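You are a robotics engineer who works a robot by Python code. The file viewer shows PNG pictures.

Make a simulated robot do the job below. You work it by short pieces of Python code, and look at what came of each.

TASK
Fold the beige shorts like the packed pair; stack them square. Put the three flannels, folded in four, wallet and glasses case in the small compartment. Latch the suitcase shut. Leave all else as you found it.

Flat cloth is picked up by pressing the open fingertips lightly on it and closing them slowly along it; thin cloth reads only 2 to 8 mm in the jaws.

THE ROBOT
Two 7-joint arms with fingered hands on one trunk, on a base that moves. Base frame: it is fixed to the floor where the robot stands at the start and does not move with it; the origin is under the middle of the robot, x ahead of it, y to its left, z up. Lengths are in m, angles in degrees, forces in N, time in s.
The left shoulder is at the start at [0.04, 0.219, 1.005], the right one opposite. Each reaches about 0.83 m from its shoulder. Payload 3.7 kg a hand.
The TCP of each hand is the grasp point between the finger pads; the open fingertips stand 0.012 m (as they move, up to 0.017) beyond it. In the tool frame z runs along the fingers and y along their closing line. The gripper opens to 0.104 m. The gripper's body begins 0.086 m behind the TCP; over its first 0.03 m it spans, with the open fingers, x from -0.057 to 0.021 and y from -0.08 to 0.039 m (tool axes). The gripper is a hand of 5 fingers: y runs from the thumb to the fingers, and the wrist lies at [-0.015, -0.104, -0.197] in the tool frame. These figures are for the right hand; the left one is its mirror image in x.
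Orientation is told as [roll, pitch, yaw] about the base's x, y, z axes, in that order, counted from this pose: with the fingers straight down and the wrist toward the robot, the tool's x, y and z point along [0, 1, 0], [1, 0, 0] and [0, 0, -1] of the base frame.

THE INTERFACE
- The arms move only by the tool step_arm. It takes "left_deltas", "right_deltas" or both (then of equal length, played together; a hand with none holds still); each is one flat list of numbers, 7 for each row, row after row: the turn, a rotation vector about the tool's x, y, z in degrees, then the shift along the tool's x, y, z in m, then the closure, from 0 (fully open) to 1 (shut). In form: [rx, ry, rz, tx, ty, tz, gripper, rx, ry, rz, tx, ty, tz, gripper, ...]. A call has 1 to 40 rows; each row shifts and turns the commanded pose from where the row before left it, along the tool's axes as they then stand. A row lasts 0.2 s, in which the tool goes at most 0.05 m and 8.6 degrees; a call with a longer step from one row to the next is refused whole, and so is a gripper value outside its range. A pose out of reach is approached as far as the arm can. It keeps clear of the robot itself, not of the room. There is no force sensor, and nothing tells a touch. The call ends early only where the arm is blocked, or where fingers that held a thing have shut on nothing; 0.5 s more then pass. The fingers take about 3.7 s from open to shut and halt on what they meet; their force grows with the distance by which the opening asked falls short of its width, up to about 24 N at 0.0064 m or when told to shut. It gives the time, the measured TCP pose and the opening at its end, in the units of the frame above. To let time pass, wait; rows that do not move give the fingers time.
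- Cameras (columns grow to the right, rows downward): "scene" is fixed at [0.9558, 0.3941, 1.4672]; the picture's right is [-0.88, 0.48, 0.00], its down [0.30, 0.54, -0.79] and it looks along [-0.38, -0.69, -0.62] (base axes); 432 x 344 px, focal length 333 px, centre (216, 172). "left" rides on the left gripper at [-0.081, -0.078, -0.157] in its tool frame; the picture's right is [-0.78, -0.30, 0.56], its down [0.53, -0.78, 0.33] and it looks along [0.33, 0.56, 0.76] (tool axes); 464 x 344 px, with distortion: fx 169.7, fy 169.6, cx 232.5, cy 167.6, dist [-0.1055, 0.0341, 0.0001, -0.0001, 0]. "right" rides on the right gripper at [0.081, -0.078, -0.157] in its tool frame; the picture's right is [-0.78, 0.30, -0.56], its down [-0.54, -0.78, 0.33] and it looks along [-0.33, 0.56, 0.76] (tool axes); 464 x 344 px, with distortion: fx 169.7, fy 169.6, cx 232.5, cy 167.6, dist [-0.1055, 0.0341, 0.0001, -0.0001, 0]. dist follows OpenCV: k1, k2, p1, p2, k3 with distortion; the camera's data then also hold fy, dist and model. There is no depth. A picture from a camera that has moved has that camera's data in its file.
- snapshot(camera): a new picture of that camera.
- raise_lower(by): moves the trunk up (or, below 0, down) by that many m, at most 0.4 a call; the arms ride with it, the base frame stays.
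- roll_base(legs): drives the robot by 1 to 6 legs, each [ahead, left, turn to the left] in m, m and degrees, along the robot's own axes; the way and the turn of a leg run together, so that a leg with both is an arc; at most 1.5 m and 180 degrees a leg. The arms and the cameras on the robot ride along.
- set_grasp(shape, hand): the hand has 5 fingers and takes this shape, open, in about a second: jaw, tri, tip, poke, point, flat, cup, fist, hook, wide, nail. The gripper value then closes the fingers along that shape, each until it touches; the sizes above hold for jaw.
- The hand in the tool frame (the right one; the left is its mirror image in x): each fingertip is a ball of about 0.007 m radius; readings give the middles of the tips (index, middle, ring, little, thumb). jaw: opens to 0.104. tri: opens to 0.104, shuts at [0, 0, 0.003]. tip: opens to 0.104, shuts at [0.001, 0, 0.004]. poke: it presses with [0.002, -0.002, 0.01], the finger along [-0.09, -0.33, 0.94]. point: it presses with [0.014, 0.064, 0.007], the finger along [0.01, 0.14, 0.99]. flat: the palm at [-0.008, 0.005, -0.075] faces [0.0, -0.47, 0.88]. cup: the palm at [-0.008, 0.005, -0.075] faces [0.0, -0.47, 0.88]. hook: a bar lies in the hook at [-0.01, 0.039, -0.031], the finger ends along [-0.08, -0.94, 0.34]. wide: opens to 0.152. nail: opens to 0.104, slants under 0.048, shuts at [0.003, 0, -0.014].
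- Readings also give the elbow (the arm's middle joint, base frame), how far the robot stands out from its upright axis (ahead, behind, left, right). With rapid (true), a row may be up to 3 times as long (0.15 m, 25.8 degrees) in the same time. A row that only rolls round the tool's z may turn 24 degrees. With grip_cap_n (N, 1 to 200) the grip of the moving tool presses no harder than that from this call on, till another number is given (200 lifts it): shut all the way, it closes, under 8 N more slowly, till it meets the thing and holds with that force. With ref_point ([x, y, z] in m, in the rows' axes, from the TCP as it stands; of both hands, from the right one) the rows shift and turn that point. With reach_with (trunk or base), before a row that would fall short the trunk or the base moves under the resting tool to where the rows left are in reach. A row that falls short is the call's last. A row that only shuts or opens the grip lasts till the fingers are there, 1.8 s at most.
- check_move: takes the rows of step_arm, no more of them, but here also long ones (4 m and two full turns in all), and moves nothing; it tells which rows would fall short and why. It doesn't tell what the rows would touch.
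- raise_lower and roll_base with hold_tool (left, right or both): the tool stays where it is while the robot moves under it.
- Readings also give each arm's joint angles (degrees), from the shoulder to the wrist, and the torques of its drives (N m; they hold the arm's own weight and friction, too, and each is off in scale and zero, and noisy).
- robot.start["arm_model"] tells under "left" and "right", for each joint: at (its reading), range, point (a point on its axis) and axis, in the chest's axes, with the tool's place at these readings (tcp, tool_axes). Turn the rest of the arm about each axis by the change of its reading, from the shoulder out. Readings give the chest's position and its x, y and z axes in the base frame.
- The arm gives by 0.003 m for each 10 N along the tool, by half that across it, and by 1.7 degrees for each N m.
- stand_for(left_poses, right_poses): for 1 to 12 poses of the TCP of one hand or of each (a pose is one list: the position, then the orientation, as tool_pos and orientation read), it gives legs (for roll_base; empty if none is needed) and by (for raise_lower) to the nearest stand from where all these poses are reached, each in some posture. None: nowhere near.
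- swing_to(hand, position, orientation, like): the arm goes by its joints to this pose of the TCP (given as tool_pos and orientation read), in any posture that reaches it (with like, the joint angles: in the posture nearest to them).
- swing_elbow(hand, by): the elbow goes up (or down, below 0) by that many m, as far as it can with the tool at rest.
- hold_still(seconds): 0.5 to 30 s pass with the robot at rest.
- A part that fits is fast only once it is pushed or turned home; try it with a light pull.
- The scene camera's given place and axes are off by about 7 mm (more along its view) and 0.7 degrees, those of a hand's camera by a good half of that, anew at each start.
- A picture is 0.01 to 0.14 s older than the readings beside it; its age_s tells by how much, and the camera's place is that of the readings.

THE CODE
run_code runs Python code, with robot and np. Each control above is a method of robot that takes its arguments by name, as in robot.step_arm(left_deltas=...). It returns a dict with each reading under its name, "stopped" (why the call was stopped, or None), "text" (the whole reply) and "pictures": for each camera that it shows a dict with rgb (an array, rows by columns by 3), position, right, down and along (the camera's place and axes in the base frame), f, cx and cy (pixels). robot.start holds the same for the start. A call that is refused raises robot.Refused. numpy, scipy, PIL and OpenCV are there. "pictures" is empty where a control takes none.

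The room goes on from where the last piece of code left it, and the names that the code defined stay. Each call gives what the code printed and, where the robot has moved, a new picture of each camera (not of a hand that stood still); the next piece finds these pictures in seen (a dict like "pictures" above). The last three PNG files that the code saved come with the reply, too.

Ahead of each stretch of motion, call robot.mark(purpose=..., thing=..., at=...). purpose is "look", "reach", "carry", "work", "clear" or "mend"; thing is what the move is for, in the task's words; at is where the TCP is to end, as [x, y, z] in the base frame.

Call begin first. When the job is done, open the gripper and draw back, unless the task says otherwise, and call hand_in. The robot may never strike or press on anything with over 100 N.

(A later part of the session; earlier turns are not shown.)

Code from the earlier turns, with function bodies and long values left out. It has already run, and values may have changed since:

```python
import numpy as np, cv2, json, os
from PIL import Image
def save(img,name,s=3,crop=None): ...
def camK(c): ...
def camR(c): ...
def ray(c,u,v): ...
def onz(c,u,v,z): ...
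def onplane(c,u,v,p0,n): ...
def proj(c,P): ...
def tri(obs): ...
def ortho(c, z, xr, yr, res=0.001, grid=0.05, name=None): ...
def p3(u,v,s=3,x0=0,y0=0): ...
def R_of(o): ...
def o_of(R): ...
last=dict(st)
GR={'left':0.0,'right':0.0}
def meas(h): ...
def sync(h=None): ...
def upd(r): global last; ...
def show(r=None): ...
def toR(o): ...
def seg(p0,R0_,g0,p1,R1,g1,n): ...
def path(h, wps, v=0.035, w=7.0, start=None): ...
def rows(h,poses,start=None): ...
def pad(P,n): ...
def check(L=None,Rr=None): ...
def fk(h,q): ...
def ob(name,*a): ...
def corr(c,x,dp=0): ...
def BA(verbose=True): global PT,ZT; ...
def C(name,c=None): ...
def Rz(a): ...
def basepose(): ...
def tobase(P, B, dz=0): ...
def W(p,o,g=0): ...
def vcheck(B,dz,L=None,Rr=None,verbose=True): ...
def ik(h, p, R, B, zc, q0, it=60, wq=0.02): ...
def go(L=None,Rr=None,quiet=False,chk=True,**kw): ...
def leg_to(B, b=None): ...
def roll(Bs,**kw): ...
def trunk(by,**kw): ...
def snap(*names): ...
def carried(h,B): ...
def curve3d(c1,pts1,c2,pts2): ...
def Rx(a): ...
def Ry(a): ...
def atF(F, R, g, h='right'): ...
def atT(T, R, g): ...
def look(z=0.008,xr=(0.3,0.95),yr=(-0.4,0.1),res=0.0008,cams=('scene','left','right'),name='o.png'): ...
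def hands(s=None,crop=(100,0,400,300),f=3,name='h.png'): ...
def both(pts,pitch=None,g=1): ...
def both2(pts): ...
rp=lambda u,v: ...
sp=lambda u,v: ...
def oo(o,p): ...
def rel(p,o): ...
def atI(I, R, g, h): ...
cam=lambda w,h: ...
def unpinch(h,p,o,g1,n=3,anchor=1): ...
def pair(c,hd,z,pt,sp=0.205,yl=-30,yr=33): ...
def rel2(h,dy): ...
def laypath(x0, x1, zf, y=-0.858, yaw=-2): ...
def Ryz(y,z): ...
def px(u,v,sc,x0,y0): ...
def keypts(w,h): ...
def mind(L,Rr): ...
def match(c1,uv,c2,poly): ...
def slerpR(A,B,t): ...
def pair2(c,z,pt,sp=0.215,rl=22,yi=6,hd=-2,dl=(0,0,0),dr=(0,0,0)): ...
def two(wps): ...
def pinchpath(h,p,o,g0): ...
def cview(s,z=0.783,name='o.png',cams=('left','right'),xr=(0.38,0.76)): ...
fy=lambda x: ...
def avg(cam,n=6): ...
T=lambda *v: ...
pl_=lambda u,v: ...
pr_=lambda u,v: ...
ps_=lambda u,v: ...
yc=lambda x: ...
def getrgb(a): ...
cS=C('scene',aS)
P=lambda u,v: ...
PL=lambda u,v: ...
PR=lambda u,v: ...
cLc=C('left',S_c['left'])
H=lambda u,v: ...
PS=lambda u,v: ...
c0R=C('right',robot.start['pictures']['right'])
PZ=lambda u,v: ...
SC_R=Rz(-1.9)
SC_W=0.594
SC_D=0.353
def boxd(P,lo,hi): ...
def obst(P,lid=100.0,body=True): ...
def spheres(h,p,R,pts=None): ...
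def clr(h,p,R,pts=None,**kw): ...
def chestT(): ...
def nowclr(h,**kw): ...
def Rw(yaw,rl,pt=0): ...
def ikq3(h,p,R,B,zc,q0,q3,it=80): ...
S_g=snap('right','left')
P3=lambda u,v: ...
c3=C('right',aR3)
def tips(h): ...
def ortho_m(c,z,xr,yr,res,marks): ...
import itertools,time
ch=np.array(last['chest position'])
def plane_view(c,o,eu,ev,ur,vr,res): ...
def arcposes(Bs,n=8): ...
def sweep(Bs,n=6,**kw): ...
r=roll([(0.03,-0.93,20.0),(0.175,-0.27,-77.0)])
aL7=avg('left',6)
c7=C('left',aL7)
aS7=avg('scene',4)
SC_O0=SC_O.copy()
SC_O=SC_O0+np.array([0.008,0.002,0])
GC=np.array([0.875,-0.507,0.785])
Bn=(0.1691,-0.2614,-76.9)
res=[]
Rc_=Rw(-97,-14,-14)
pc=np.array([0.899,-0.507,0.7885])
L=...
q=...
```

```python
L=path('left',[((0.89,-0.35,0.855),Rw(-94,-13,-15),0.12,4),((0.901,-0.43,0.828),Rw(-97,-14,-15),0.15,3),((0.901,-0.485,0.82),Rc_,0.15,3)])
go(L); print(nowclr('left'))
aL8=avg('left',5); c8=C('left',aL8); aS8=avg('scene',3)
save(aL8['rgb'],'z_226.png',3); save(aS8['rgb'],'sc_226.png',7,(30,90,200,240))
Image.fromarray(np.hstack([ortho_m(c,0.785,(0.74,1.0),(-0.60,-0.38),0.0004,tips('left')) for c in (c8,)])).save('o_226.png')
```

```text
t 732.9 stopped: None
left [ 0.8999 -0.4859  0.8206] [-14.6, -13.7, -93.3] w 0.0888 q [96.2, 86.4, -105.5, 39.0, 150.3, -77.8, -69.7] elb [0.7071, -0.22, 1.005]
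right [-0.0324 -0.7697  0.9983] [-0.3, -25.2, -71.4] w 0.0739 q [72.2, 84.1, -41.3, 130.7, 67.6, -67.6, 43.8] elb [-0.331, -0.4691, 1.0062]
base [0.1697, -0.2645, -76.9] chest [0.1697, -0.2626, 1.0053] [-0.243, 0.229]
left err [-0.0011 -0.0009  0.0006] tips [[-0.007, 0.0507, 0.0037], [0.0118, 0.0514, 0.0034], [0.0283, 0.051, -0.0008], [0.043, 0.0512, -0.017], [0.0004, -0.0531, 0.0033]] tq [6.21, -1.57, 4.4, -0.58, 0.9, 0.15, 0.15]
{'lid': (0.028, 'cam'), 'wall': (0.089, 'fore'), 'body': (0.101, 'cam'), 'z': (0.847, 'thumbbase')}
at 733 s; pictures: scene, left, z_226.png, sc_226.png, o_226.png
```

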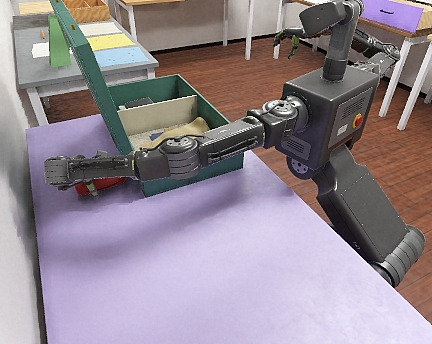

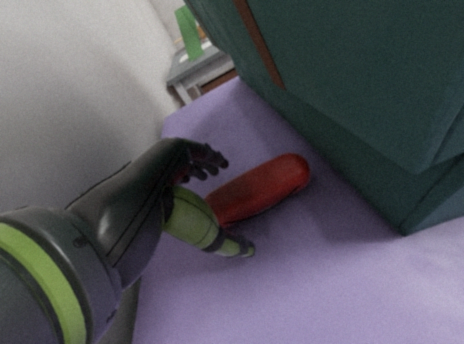

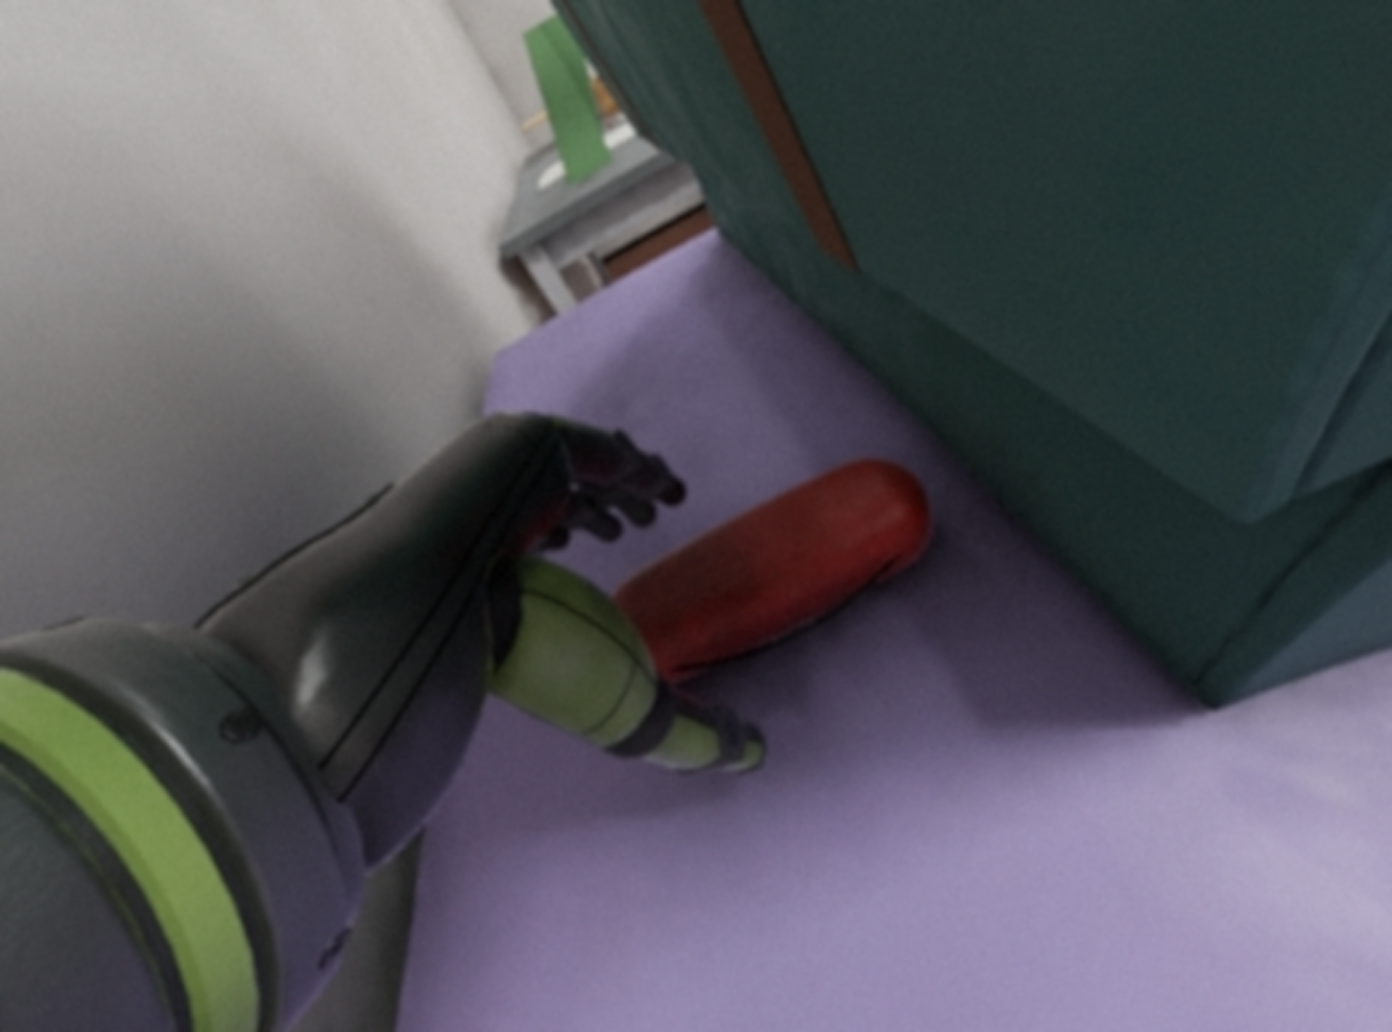

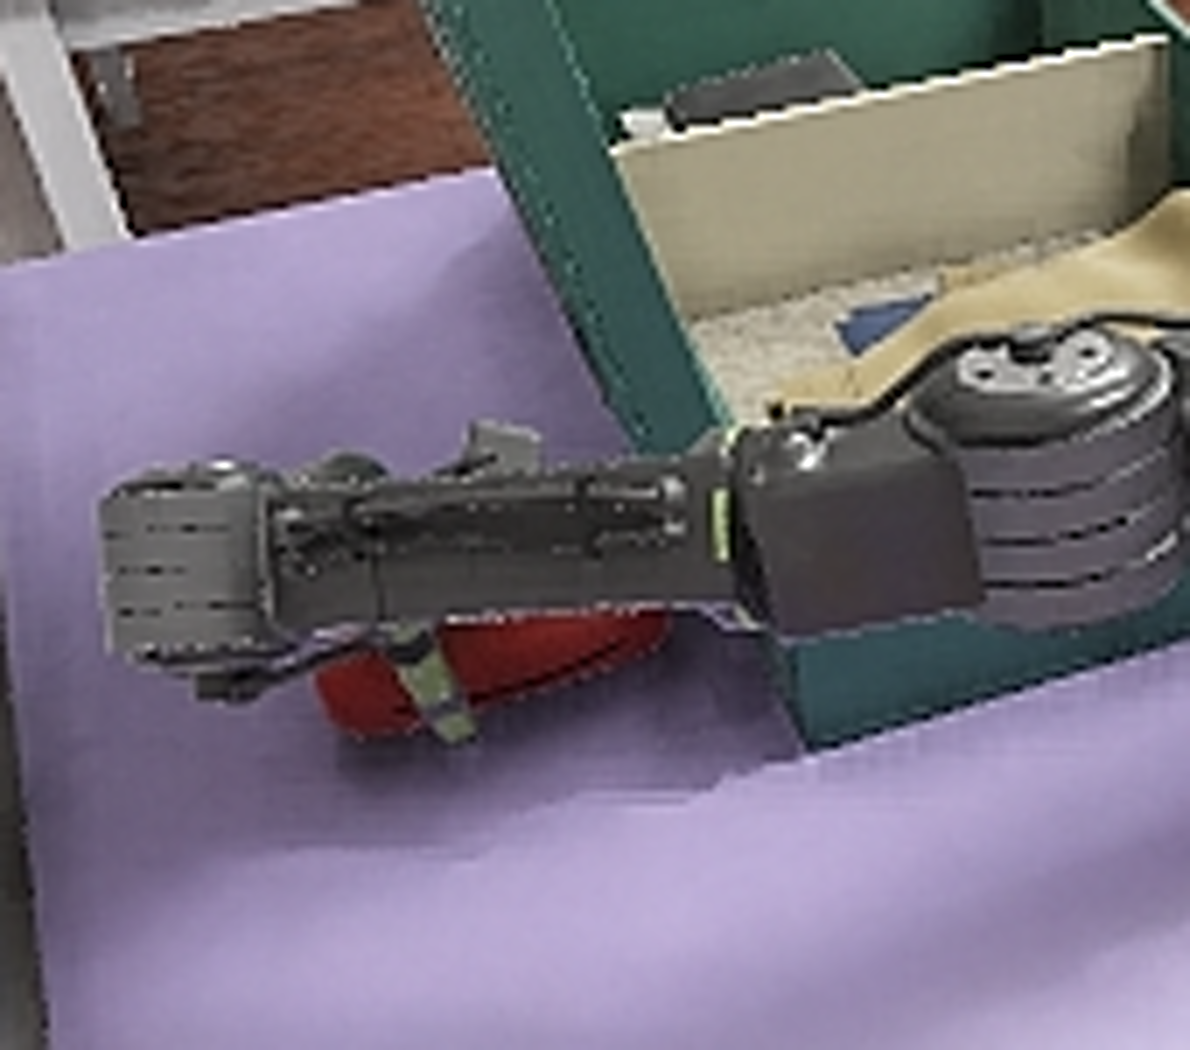

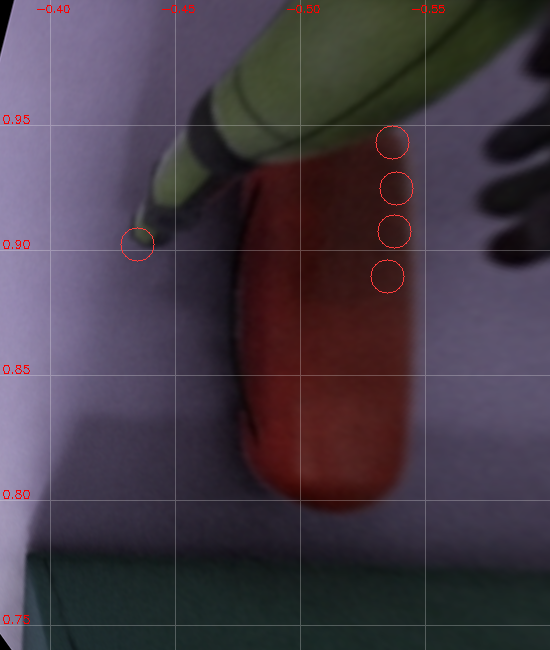

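```python
pc=np.array([0.898,-0.5095,0.790])
L=path('left',[((0.899,-0.508,0.812),Rc_,0.17,2),(pc,Rc_,0.22,2),(pc,Rc_,0.40,1),(pc,Rc_,0.62,1),(pc,Rc_,0.62,1)])
go(L,grip_cap_n=16); print(nowclr('left'))
a=snap('left','scene'); save(a['left']['rgb'],'z_227.png',4,(130,100,360,300)); save(a['scene']['rgb'],'sc_227.png',8,(40,140,160,230))
```

```text
t 735.9 stopped: None
left [ 0.8972 -0.5104  0.7914] [-14.7, -13.8, -93.3] w 0.0531 q [88.3, 82.2, -106.2, 36.3, 158.3, -74.3, -73.5] elb [0.7091, -0.2421, 0.9981]
right [-0.0325 -0.7699  0.9982] [-0.2, -25.2, -71.4] w 0.0739 q [72.2, 84.1, -41.3, 130.7, 67.6, -67.6, 43.8] elb [-0.331, -0.4691, 1.0062]
base [0.1697, -0.2645, -76.9] chest [0.1696, -0.2628, 1.0053] [-0.243, 0.229]
left err [-0.0008 -0.0009  0.0014] tips [[-0.0061, 0.035, 0.0033], [0.011, 0.0366, 0.0042], [0.0276, 0.0346, 0.0], [0.0417, 0.0315, -0.0115], [-0.0004, -0.0315, 0.0035]] tq [6.39, 1.21, 3.39, -1.1, 0.73, 0.0, -0.01]
{'lid': (0.023, 'cam'), 'wall': (0.092, 'fore'), 'body': (0.082, 'cam'), 'z': (0.818, 'thumbbase')}
at 736 s; pictures: scene, left, z_227.png, sc_227.png
```

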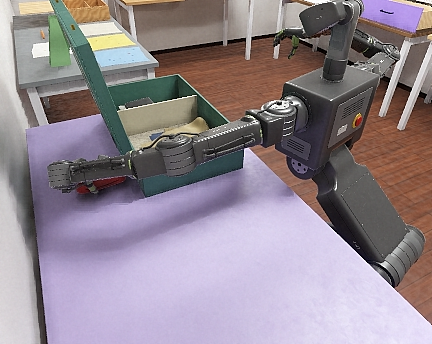

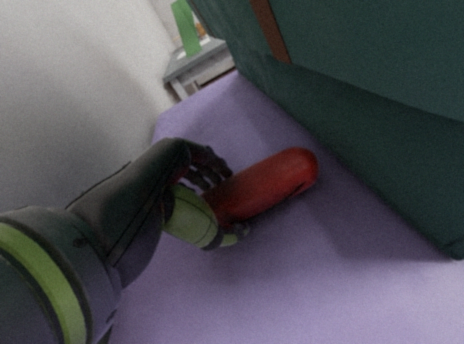

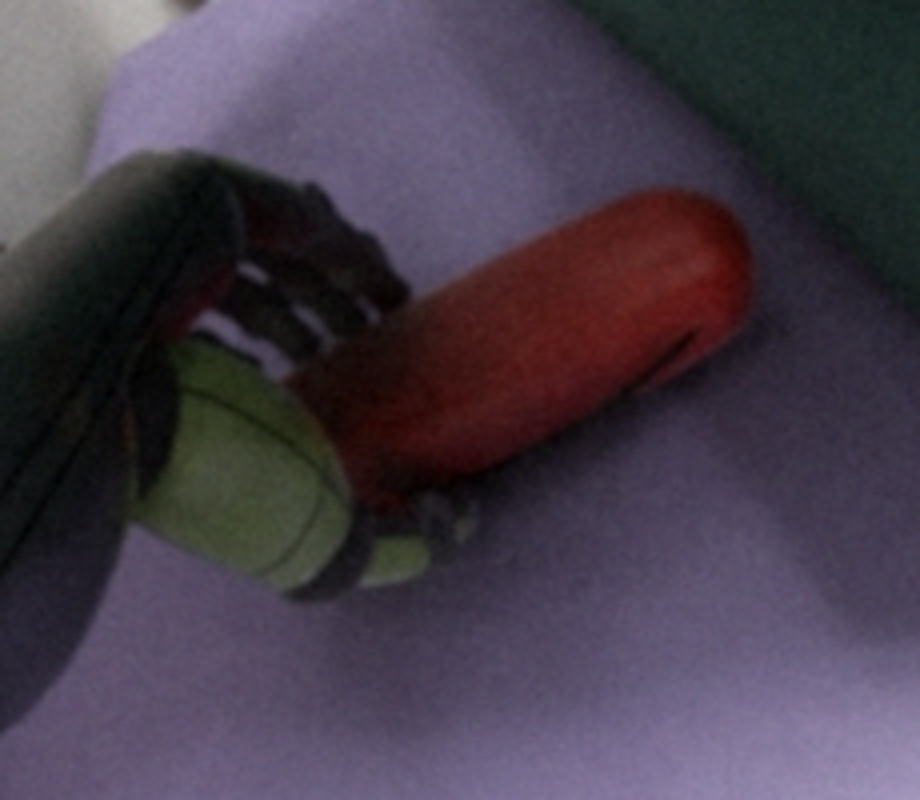

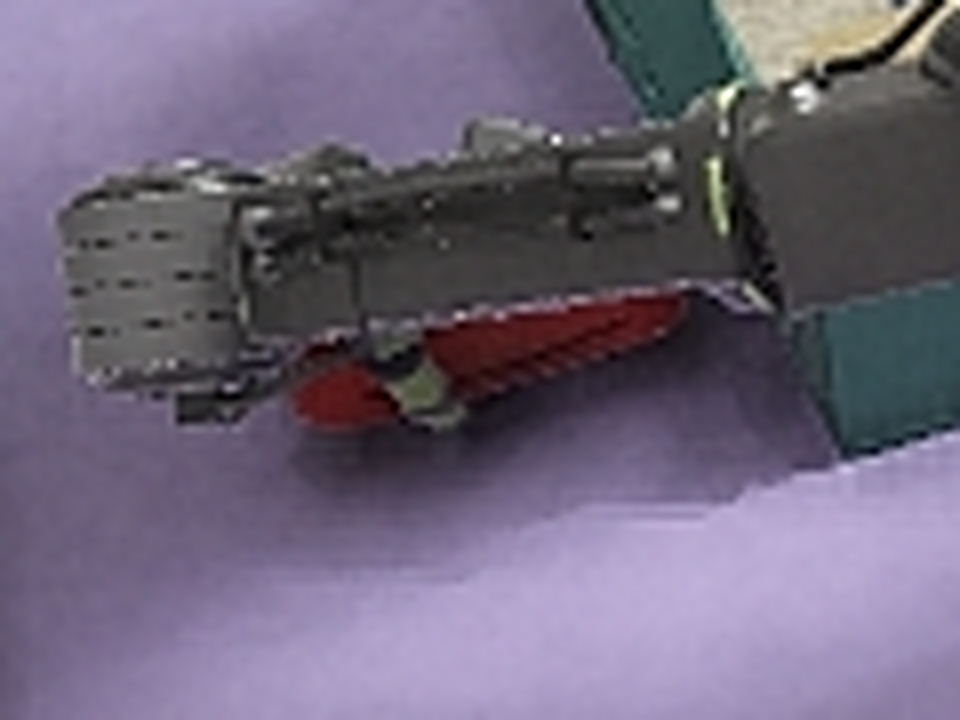

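```python
robot.mark(purpose='carry',thing='glasses case',at=[0.47,-0.845,0.80])
L=path('left',[((0.899,-0.505,0.80),Rc_,0.62,2),((0.901,-0.48,0.812),Rc_,0.62,2),((0.901,-0.39,0.825),Rw(-96,-14,-12),0.62,4)])
go(L); print(nowclr('left'))
a=snap('left','scene'); save(a['left']['rgb'],'z_228.png',4,(130,100,360,300)); save(a['scene']['rgb'],'sc_228.png',8,(40,140,160,250))
```

```text
t 738.1 stopped: None
left [ 0.8999 -0.3907  0.8265] [-14.5, -11.5, -93.2] w 0.0515 q [94.1, 98.1, -96.8, 44.7, 141.9, -84.4, -69.8] elb [0.694, -0.1572, 1.0021]
right [-0.0323 -0.7695  0.9984] [-0.3, -25.2, -71.4] w 0.0739 q [72.2, 84.1, -41.3, 130.7, 67.6, -67.6, 43.8] elb [-0.331, -0.4691, 1.0062]
base [0.1697, -0.2645, -76.9] chest [0.1698, -0.2624, 1.0053] [-0.243, 0.229]
left err [-0.0011 -0.0007  0.0015] tips [[-0.0055, 0.0339, 0.0046], [0.011, 0.0348, 0.0036], [0.0276, 0.0346, 0.0], [0.0417, 0.0315, -0.0115], [-0.0004, -0.0315, 0.0035]] tq [2.18, -1.77, 4.85, -0.39, 1.12, 0.02, 0.09]
{'lid': (0.084, 'palm'), 'wall': (0.094, 'fore'), 'body': (0.109, 'upper'), 'z': (0.855, 'thumbbase')}
at 738 s; pictures: scene, left, z_228.png, sc_228.png
```

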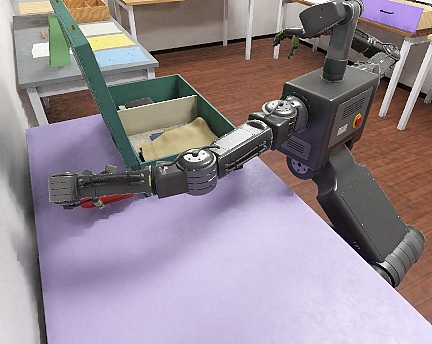

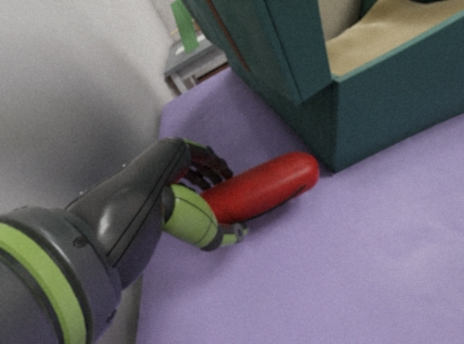

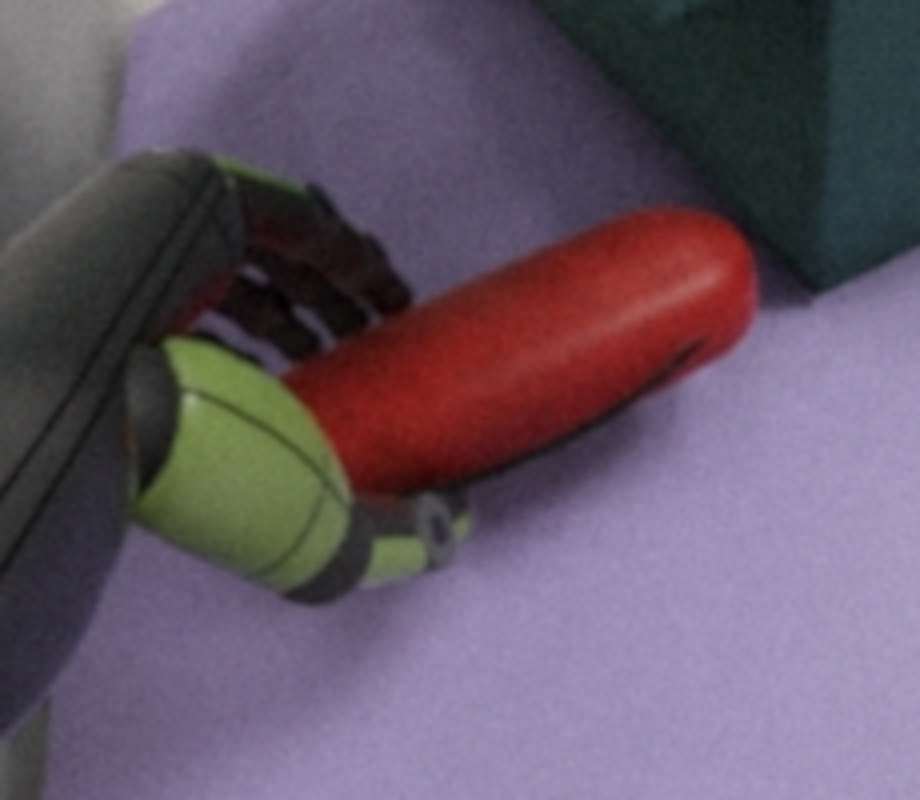

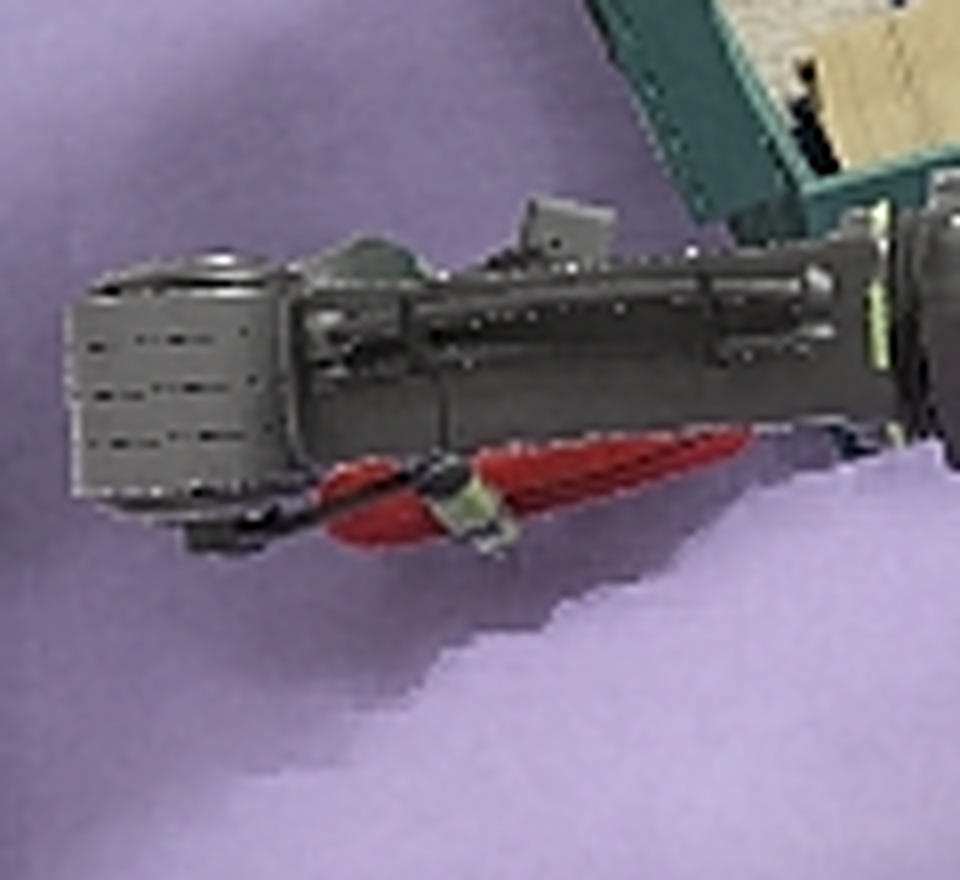

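```python
aR9=avg('right',12); c9=C('right',aR9)
ey=SC_R@np.array([0,-1.,0]); ez=np.array([0,0,1.]); ex=SC_R@np.array([1.,0,0])
FL=SC_O0+SC_R@np.array([-SC_D,0,0]); print(FL)
def front(c,u0,u1,d=0.006,v=(0.80,0.91),res=0.00025): return plane_view(c,np.r_[FL[:2],0]-d*ex,ey,ez,(u0,u1),v,res)
cLg=C('left',S_g['left'])
top=np.hstack([front(c0R,0.03,0.2),front(cLg,0.03,0.2)]); bot=np.hstack([front(c9,0.40,0.57),front(cLc,0.40,0.57)])
Image.fromarray(np.vstack([top,bot[:,:top.shape[1]]])).save('pv_229.png')
save(aR9['rgb'],'z_229.png',14,(10,35,100,100))
```

```text
[ 0.4102 -0.3773  0.896 ]
at 738 s; pictures: pv_229.png, z_229.png
```

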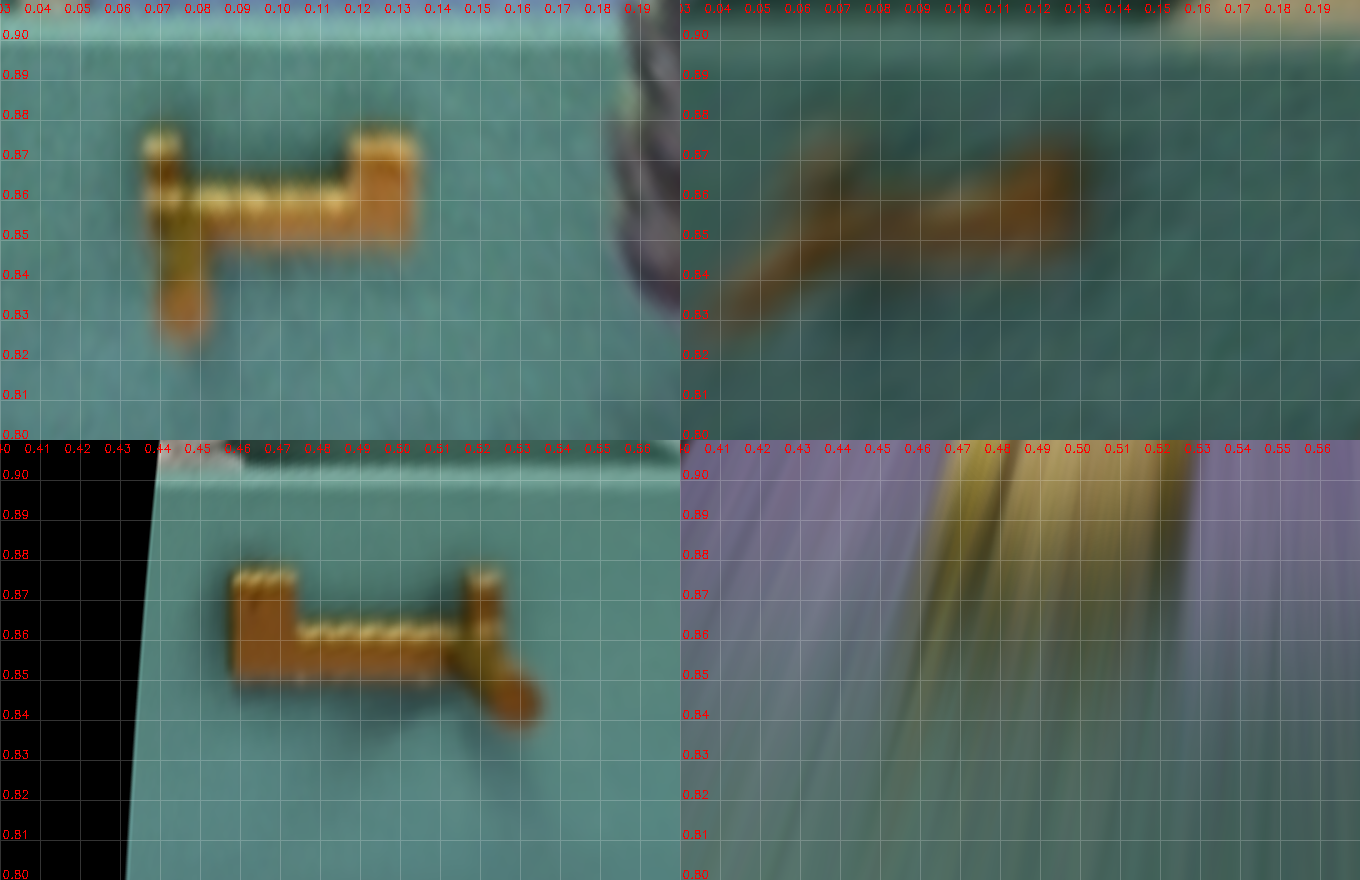

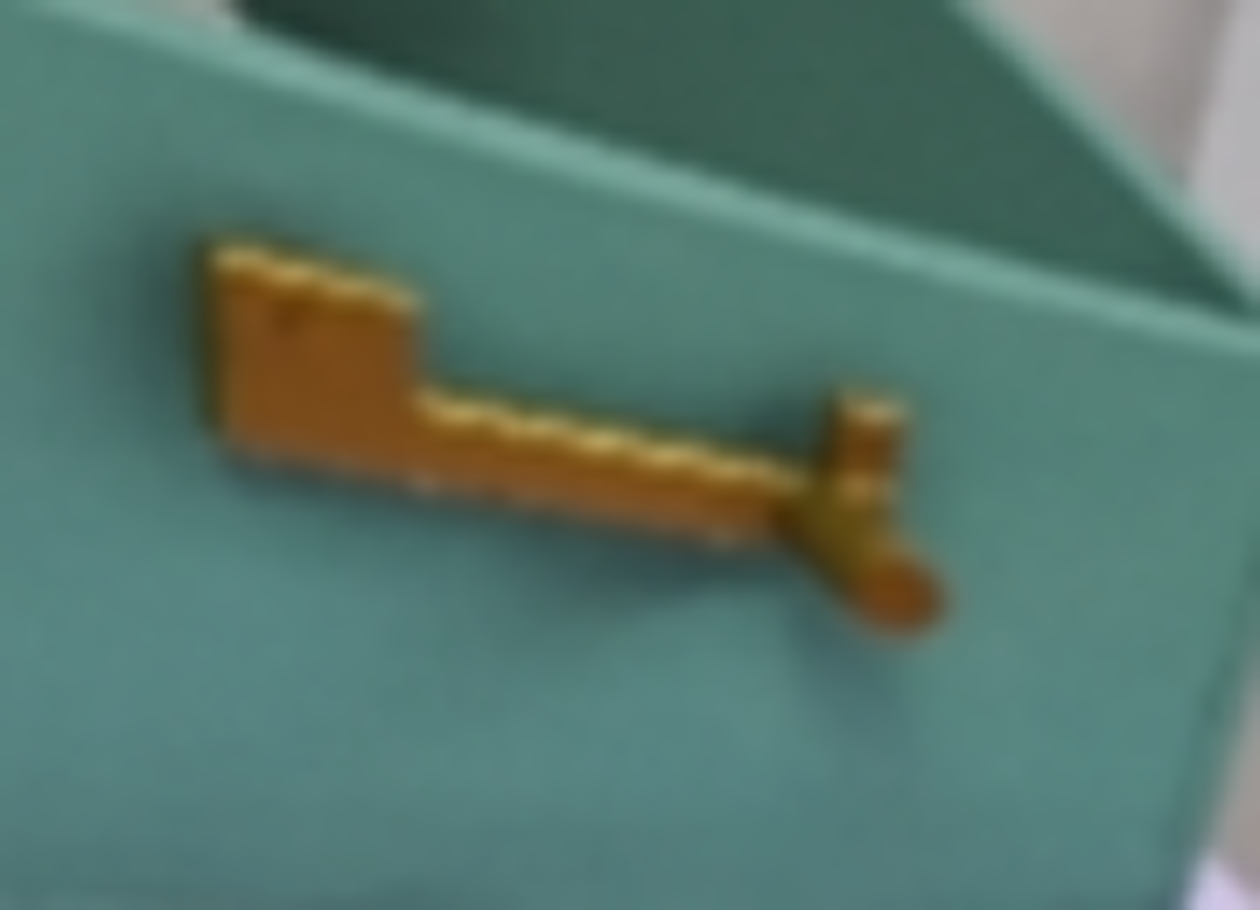

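```python
SC_O=SC_O0.copy()
def rep(h,p,R,B,zc,q0,q3s=(-70,-85,-100),**kw):
    for q3 in q3s:
        q,e,pts=ikq3(h,np.array(p),R,B,zc,q0,q3); c=clr(h,p,R,pts,body=False,**kw)
        print('  ',B,zc,round(e,4),q.round(0),'elb',pts[3].round(2),c['lid'],c['body'])
print('yaw 0')
for B,zc in [((0.03,-0.72,-2),1.005),((0.0,-0.72,-15),1.005),((0.03,-0.72,-2),1.2),((0.06,-0.68,-25),1.2)]:
    rep('left',(0.475,-0.842,0.80),Rw(-6,-10,6),B,zc,[65,17,-97,118,27,-96,99],(-85,-100))
print('yaw 180')
for B,zc in [((0.17,-0.50,-77),1.005),((0.15,-0.55,-60),1.005),((0.15,-0.6,-45),1.005),((0.15,-0.6,-30),1.005)]:
    rep('left',(0.462,-0.872,0.797),Rw(-186,-10,-12),B,zc,[80,40,-85,80,130,-70,-120],(-85,-100))
```

```text
yaw 0
   (0.03, -0.72, -2) 1.005 0.0 [ 84.   7. -85.  99.  55. -84.  90.] elb [ 0.39 -0.49  0.98] (0.217, 'palm') (0.012, 'thumbbase')
   (0.03, -0.72, -2) 1.005 0.0 [  99.    7. -100.   99.   65.  -71.   98.] elb [ 0.39 -0.49  1.05] (0.217, 'palm') (0.012, 'thumbbase')
   (0.0, -0.72, -15) 1.005 0.0 [ 85.  23. -85. 105.  55. -85.  94.] elb [ 0.41 -0.49  0.98] (0.217, 'palm') (0.012, 'thumbbase')
   (0.0, -0.72, -15) 1.005 0.0 [  98.   23. -100.  105.   63.  -75.  100.] elb [ 0.41 -0.49  1.04] (0.217, 'palm') (0.012, 'thumbbase')
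   (0.03, -0.72, -2) 1.2 0.0 [ 55.   6. -85.  87.  26. -73.  83.] elb [ 0.34 -0.5   1.02] (0.217, 'palm') (0.012, 'thumbbase')
   (0.03, -0.72, -2) 1.2 0.0 [  67.    6. -100.   87.   35.  -67.   95.] elb [ 0.37 -0.5   1.07] (0.217, 'palm') (0.012, 'thumbbase')
   (0.06, -0.68, -25) 1.2 0.0 [ 53.  24. -85. 104.  23. -84. 103.] elb [ 0.45 -0.5   1.02] (0.217, 'palm') (0.012, 'thumbbase')
   (0.06, -0.68, -25) 1.2 0.0 [  66.   24. -100.  104.   30.  -79.  114.] elb [ 0.48 -0.51  1.07] (0.217, 'palm') (0.012, 'thumbbase')
yaw 180
   (0.17, -0.5, -77) 1.005 0.0 [ 82.  51. -85.  81. 135. -86. -77.] elb [ 0.67 -0.65  0.98] (0.04, 'upper') (0.009, 'wrist')
   (0.17, -0.5, -77) 1.005 0.0 [  91.   50. -100.   81.  142.  -82.  -81.] elb [ 0.67 -0.65  1.01] (0.045, 'upper') (0.009, 'wrist')
   (0.15, -0.55, -60) 1.005 0.0 [ 82.  32. -85.  72. 133. -93. -81.] elb [ 0.63 -0.64  0.97] (0.077, 'upper') (0.009, 'wrist')
   (0.15, -0.55, -60) 1.005 0.0 [  91.   32. -100.   72.  143.  -88.  -86.] elb [ 0.63 -0.64  1.01] (0.083, 'upper') (0.009, 'wrist')
   (0.15, -0.6, -45) 1.005 0.0 [ 83.  17. -85.  67. 132. -98. -84.] elb [ 0.6  -0.64  0.97] (0.103, 'upper') (0.009, 'wrist')
   (0.15, -0.6, -45) 1.005 0.0 [  91.   17. -100.   67.  143.  -92.  -90.] elb [ 0.6  -0.64  1.01] (0.108, 'fore') (0.009, 'wrist')
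   (0.15, -0.6, -30) 1.005 0.0 [  83.  -10.  -85.   39.  128. -109.  -95.] elb [ 0.52 -0.65  0.97] (0.108, 'fore') (0.009, 'wrist')
   (0.15, -0.6, -30) 1.005 0.0 [  89.  -10. -100.   39.  142. -105.  -99.] elb [ 0.52 -0.65  1.  ] (0.108, 'fore') (0.009, 'wrist')
at 738 s; pictures: none, as the robot has not moved
```

```python
def lidf(a):
    a=np.radians(a); return SC_R@np.array([-np.cos(a),0,np.sin(a)]),SC_R@np.array([np.sin(a),0,np.cos(a)])
EY=SC_R@np.array([0,1.,0])
def sidepose(a,r,t,inn,beta,gam):
    e1,e3=lidf(a); p=SC_O+(-SC_W+inn)*EY+r*e1+t*e3
    R=np.stack([e1,e3,EY],1)@Rx(-beta)@Ry(gam)
    return p,R
def frontpose(a,r,t,u,pitch,yaw=-2):
    e1,e3=lidf(a); return SC_O-u*EY+r*e1+t*e3,R_of([0,pitch,yaw])
def track(h,poses,B,zc,q0):
    q=q0; out=[]
    for p,R in poses:
        q,e,pts=ik(h,p,R,B,zc,q); out.append('%.3f %s wr%s'%(e,q.round(0).astype(int).tolist(),pts[5].round(2).tolist()))
    print(B,zc); print('\n'.join('   '+o for o in out))
print(sidepose(100,0.32,0.018,0.02,20,0)[1].round(2))
for B in [(0.05,-0.72,-2),(0.09,-0.72,-2),(0.09,-0.74,8)]:
    track('right',[sidepose(a,0.31,0.018,0.02,b,0) for a,b in [(100,20),(80,12),(55,0),(30,-10),(3,-20)]],B,1.2,[88,70,-85,40,90,-40,0])
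for B in [(0.09,-0.70,-2)]:
    track('right',[frontpose(a,0.33,0.018,0.55,pt) for a,pt in [(100,-10),(80,-20),(55,-35),(30,-50),(3,-60)]],B,1.225,[110,20,-85,40,90,-60,60])
```

```text
[[ 0.17  0.91  0.37]
 [-0.01 -0.37  0.93]
 [ 0.98 -0.16 -0.06]]
(0.05, -0.72, -2) 1.2
   0.000 [74, 25, -29, 39, 93, -44, 42] wr[0.64, -1.11, 1.21]
   0.000 [49, 25, -2, 72, 94, -51, 28] wr[0.56, -1.13, 1.16]
   0.000 [32, 19, 16, 84, 110, -70, -3] wr[0.5, -1.15, 1.09]
   0.000 [19, 19, 19, 84, 125, -89, -38] wr[0.46, -1.17, 1.0]
   0.000 [14, 24, 9, 69, 128, -105, -84] wr[0.44, -1.17, 0.9]
(0.09, -0.72, -2) 1.2
   0.000 [68, 35, -37, 59, 94, -39, 56] wr[0.64, -1.11, 1.21]
   0.000 [42, 31, -3, 84, 96, -47, 35] wr[0.56, -1.13, 1.16]
   0.000 [25, 20, 18, 94, 112, -69, 0] wr[0.5, -1.15, 1.09]
   0.000 [12, 19, 21, 92, 128, -88, -36] wr[0.46, -1.17, 1.0]
   0.000 [5, 26, 11, 78, 131, -104, -83] wr[0.44, -1.17, 0.9]
(0.09, -0.74, 8) 1.2
   0.000 [63, 55, -43, 74, 97, -30, 68] wr[0.64, -1.11, 1.21]
   0.000 [28, 43, 5, 95, 97, -40, 41] wr[0.56, -1.13, 1.16]
   0.000 [15, 22, 30, 104, 112, -67, 4] wr[0.5, -1.15, 1.09]
   0.000 [2, 18, 34, 101, 129, -86, -34] wr[0.46, -1.17, 1.0]
   0.000 [-7, 24, 24, 87, 132, -102, -83] wr[0.44, -1.17, 0.9]
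(0.09, -0.7, -2) 1.225
   0.000 [99, 20, -68, 41, 61, -69, 20] wr[0.68, -0.95, 1.39]
   0.000 [93, 44, -66, 95, 52, -77, 47] wr[0.54, -0.95, 1.37]
   0.000 [76, 64, -61, 138, 30, -80, 70] wr[0.37, -0.94, 1.28]
   0.197 [21, 77, -59, 143, -36, -78, 91] wr[0.29, -0.98, 1.08]
   0.000 [-12, 60, -61, 130, -89, -74, 112] wr[0.19, -0.94, 0.94]
at 738 s; pictures: none, as the robot has not moved
```

```python
go(path('left',[((0.885,-0.33,0.832),Rw(-93,-13,-10),0.75,2),((0.85,-0.275,0.84),Rw(-88,-12,-8),0.8,3)]),quiet=True)
r=trunk(0.2); show(r); print(nowclr('left'))
L=path('left',[((0.72,-0.29,1.03),Rw(-80,-11,-6),0.8,4),((0.61,-0.42,1.015),Rw(-70,-10,-4),0.8,5),((0.56,-0.62,1.0),Rw(-60,-10,-2),0.8,6)])
def casepts(p,R): return np.array([p+R@np.array([x,y,0.0]) for x in (-0.1,-0.05,0,0.05) for y in (-0.03,0.03)])
q=last['left_joint angles']; ch=last['chest position']
for p,R,g in L[1::2]:
    q,e,pts=ikq3('left',p,R,(ch[0],ch[1],basepose()[2]),ch[2],q,-85); c=clr('left',p,R,pts); print(p.round(3),round(e,4),q.round(0),c['lid'],'case',obst(casepts(p,R))['lid'].min().round(3),pts[3].round(2))
t=check(L,None)
```

```text
STOPPED stopped in row 5 (left hand): the held thing left the tool; the commanded pose is now the measured one ['stopped in row 5 (left hand): the held thing left the tool; the commanded pose is now the measured one']
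t 740.0 stopped: stopped in row 5 (left hand): the held thing left the tool; the commanded pose is now the measured one
left [ 0.848  -0.2749  0.8412] [-12.1, -7.9, -86.3] w 0.0215 q [93.6, 123.7, -88.0, 72.5, 131.2, -81.5, -59.2] elb [0.6231, -0.0349, 0.996]
right [-0.0326 -0.7688  0.9987] [-0.2, -25.2, -71.4] w 0.0739 q [72.3, 84.0, -41.3, 130.5, 67.7, -67.7, 43.7] elb [-0.331, -0.47, 1.0048]
base [0.1697, -0.2645, -76.8] chest [0.1691, -0.2615, 1.0047] [-0.242, 0.229]
Traceback (most recent call last):
  File "code255", line 1, in <module>
    go(path('left',[((0.885,-0.33,0.832),Rw(-93,-13,-10),0.75,2),((0.85,-0.275,0.84),Rw(-88,-12,-8),0.8,3)]),quiet=True)
    ~~^^^^^^^^^^^^^^^^^^^^^^^^^^^^^^^^^^^^^^^^^^^^^^^^^^^^^^^^^^^^^^^^^^^^^^^^^^^^^^^^^^^^^^^^^^^^^^^^^^^^^^^^^^^^^^^^^^
  File "code12", line 18, in go
    print('STOPPED',r['stopped'],odd); show(r); sync(); raise RuntimeError('stopped')
                                                        ^^^^^^^^^^^^^^^^^^^^^^^^^^^^^
RuntimeError: stopped
at 740 s; pictures: scene, left
```

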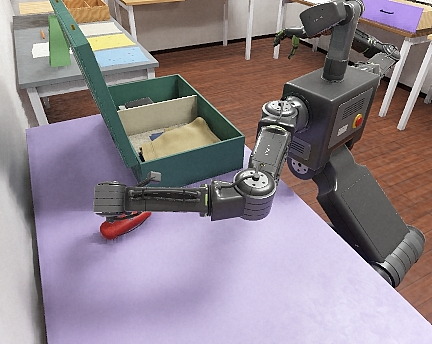

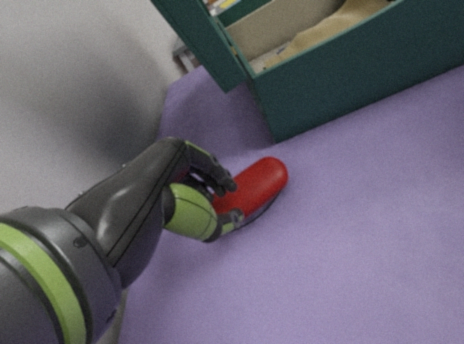

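```python
print(GR, meas('left')[0])
aL10=avg('left',5); c10=C('left',aL10); aS10=avg('scene',4); cS10=C('scene',aS10)
save(aL10['rgb'],'z_230.png',4,(130,80,360,300)); save(aS10['rgb'],'sc_230.png',8,(70,160,190,260))
Image.fromarray(np.hstack([ortho(c,0.785,(0.70,0.98),(-0.42,-0.18),0.0004) for c in (c10,cS10)])).save('o_230.png')
```

```text
{'left': 0.8, 'right': 0.3} [ 0.848  -0.2749  0.8412]
at 740 s; pictures: z_230.png, sc_230.png, o_230.png
```

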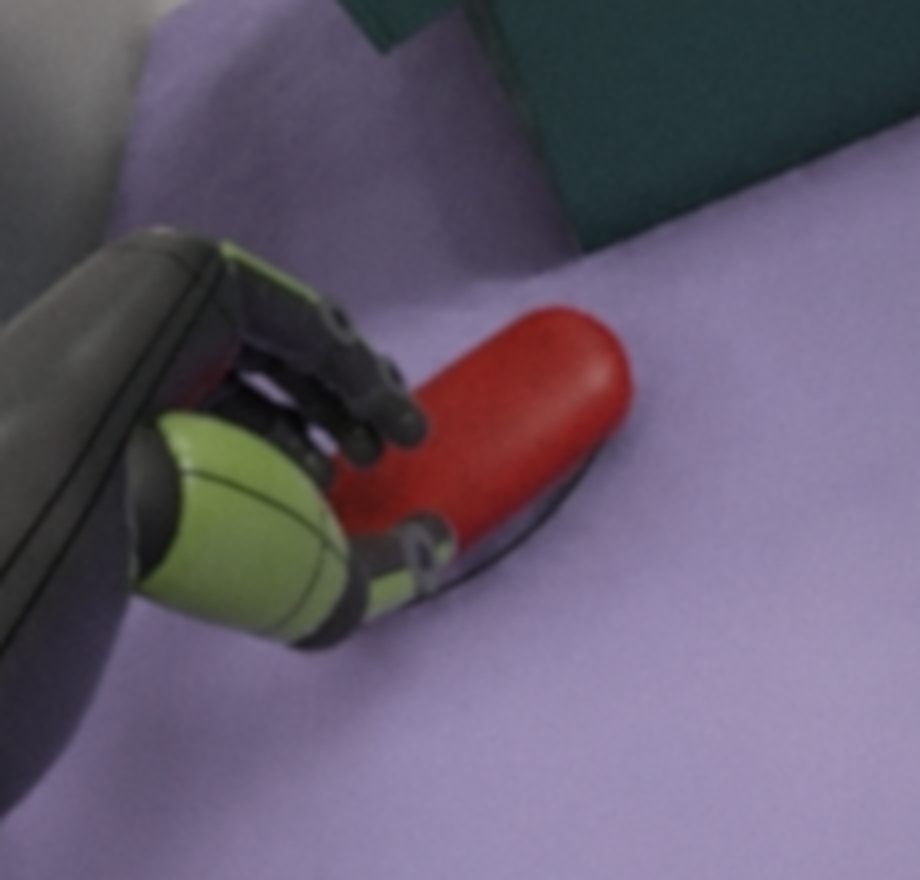

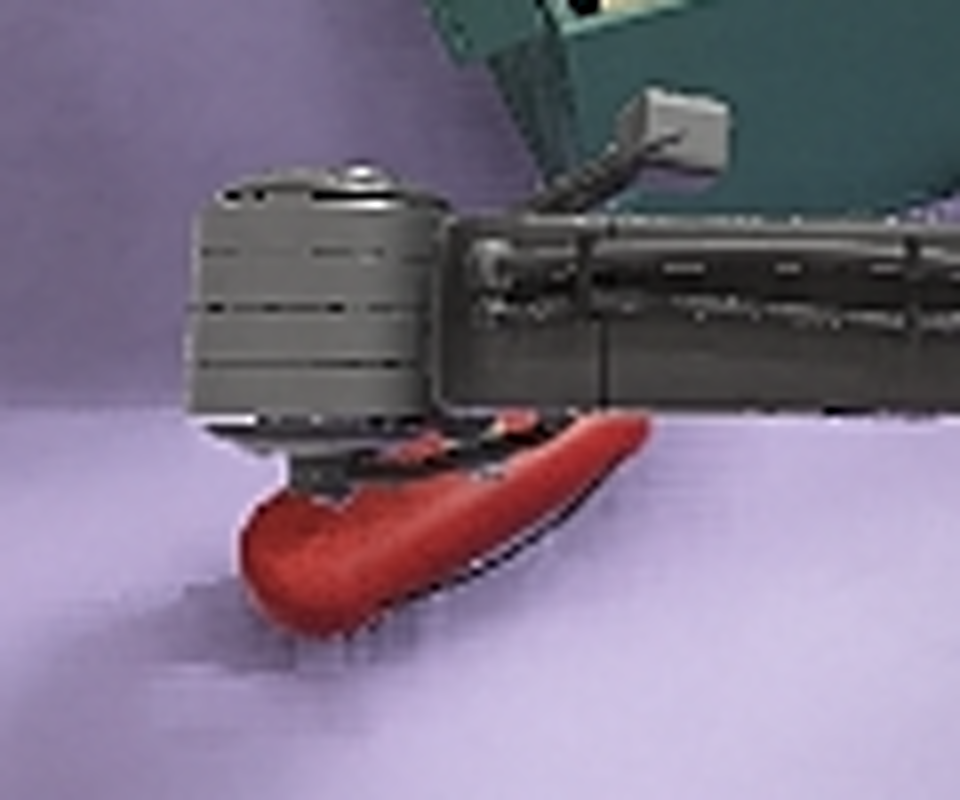

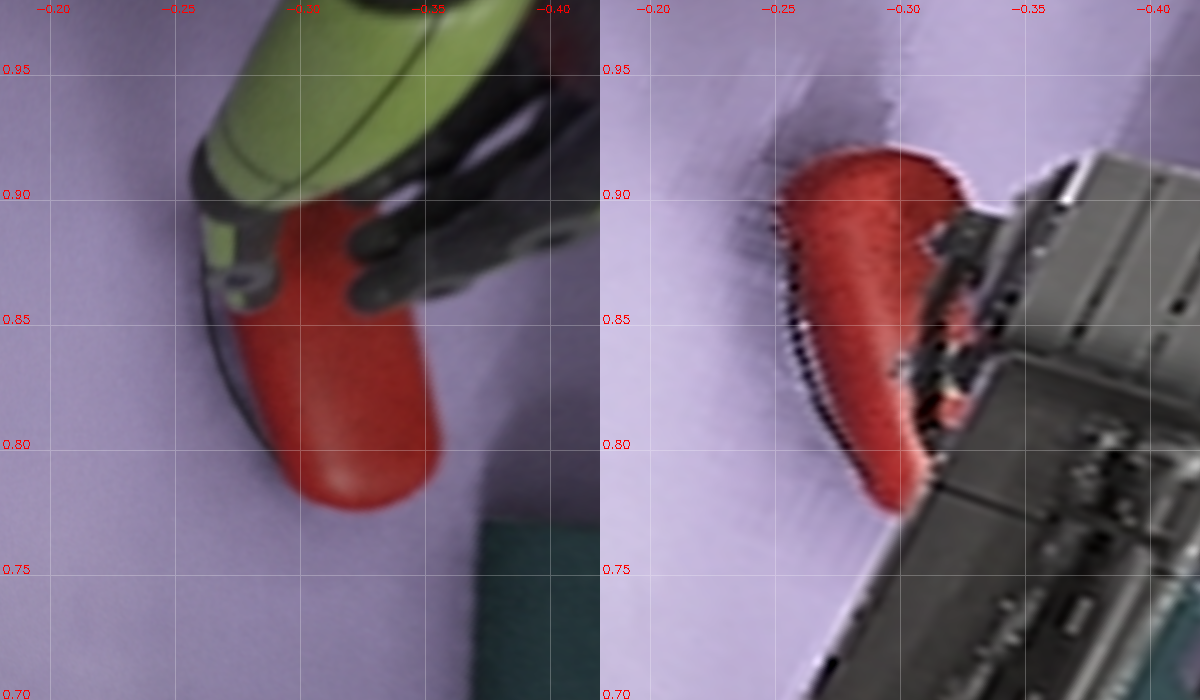

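```python
ims=[]
for i in range(3):
    a=snap('left','scene'); time.sleep(0.4)
    ims.append(np.vstack([cv2.resize(a['left']['rgb'][140:260,190:310],None,fx=5,fy=5,interpolation=cv2.INTER_CUBIC),cv2.resize(a['scene']['rgb'][195:255,95:155],None,fx=10,fy=10,interpolation=cv2.INTER_CUBIC)]))
Image.fromarray(np.hstack(ims)).save('z_231.png')
```

```text
at 740 s; pictures: z_231.png
```

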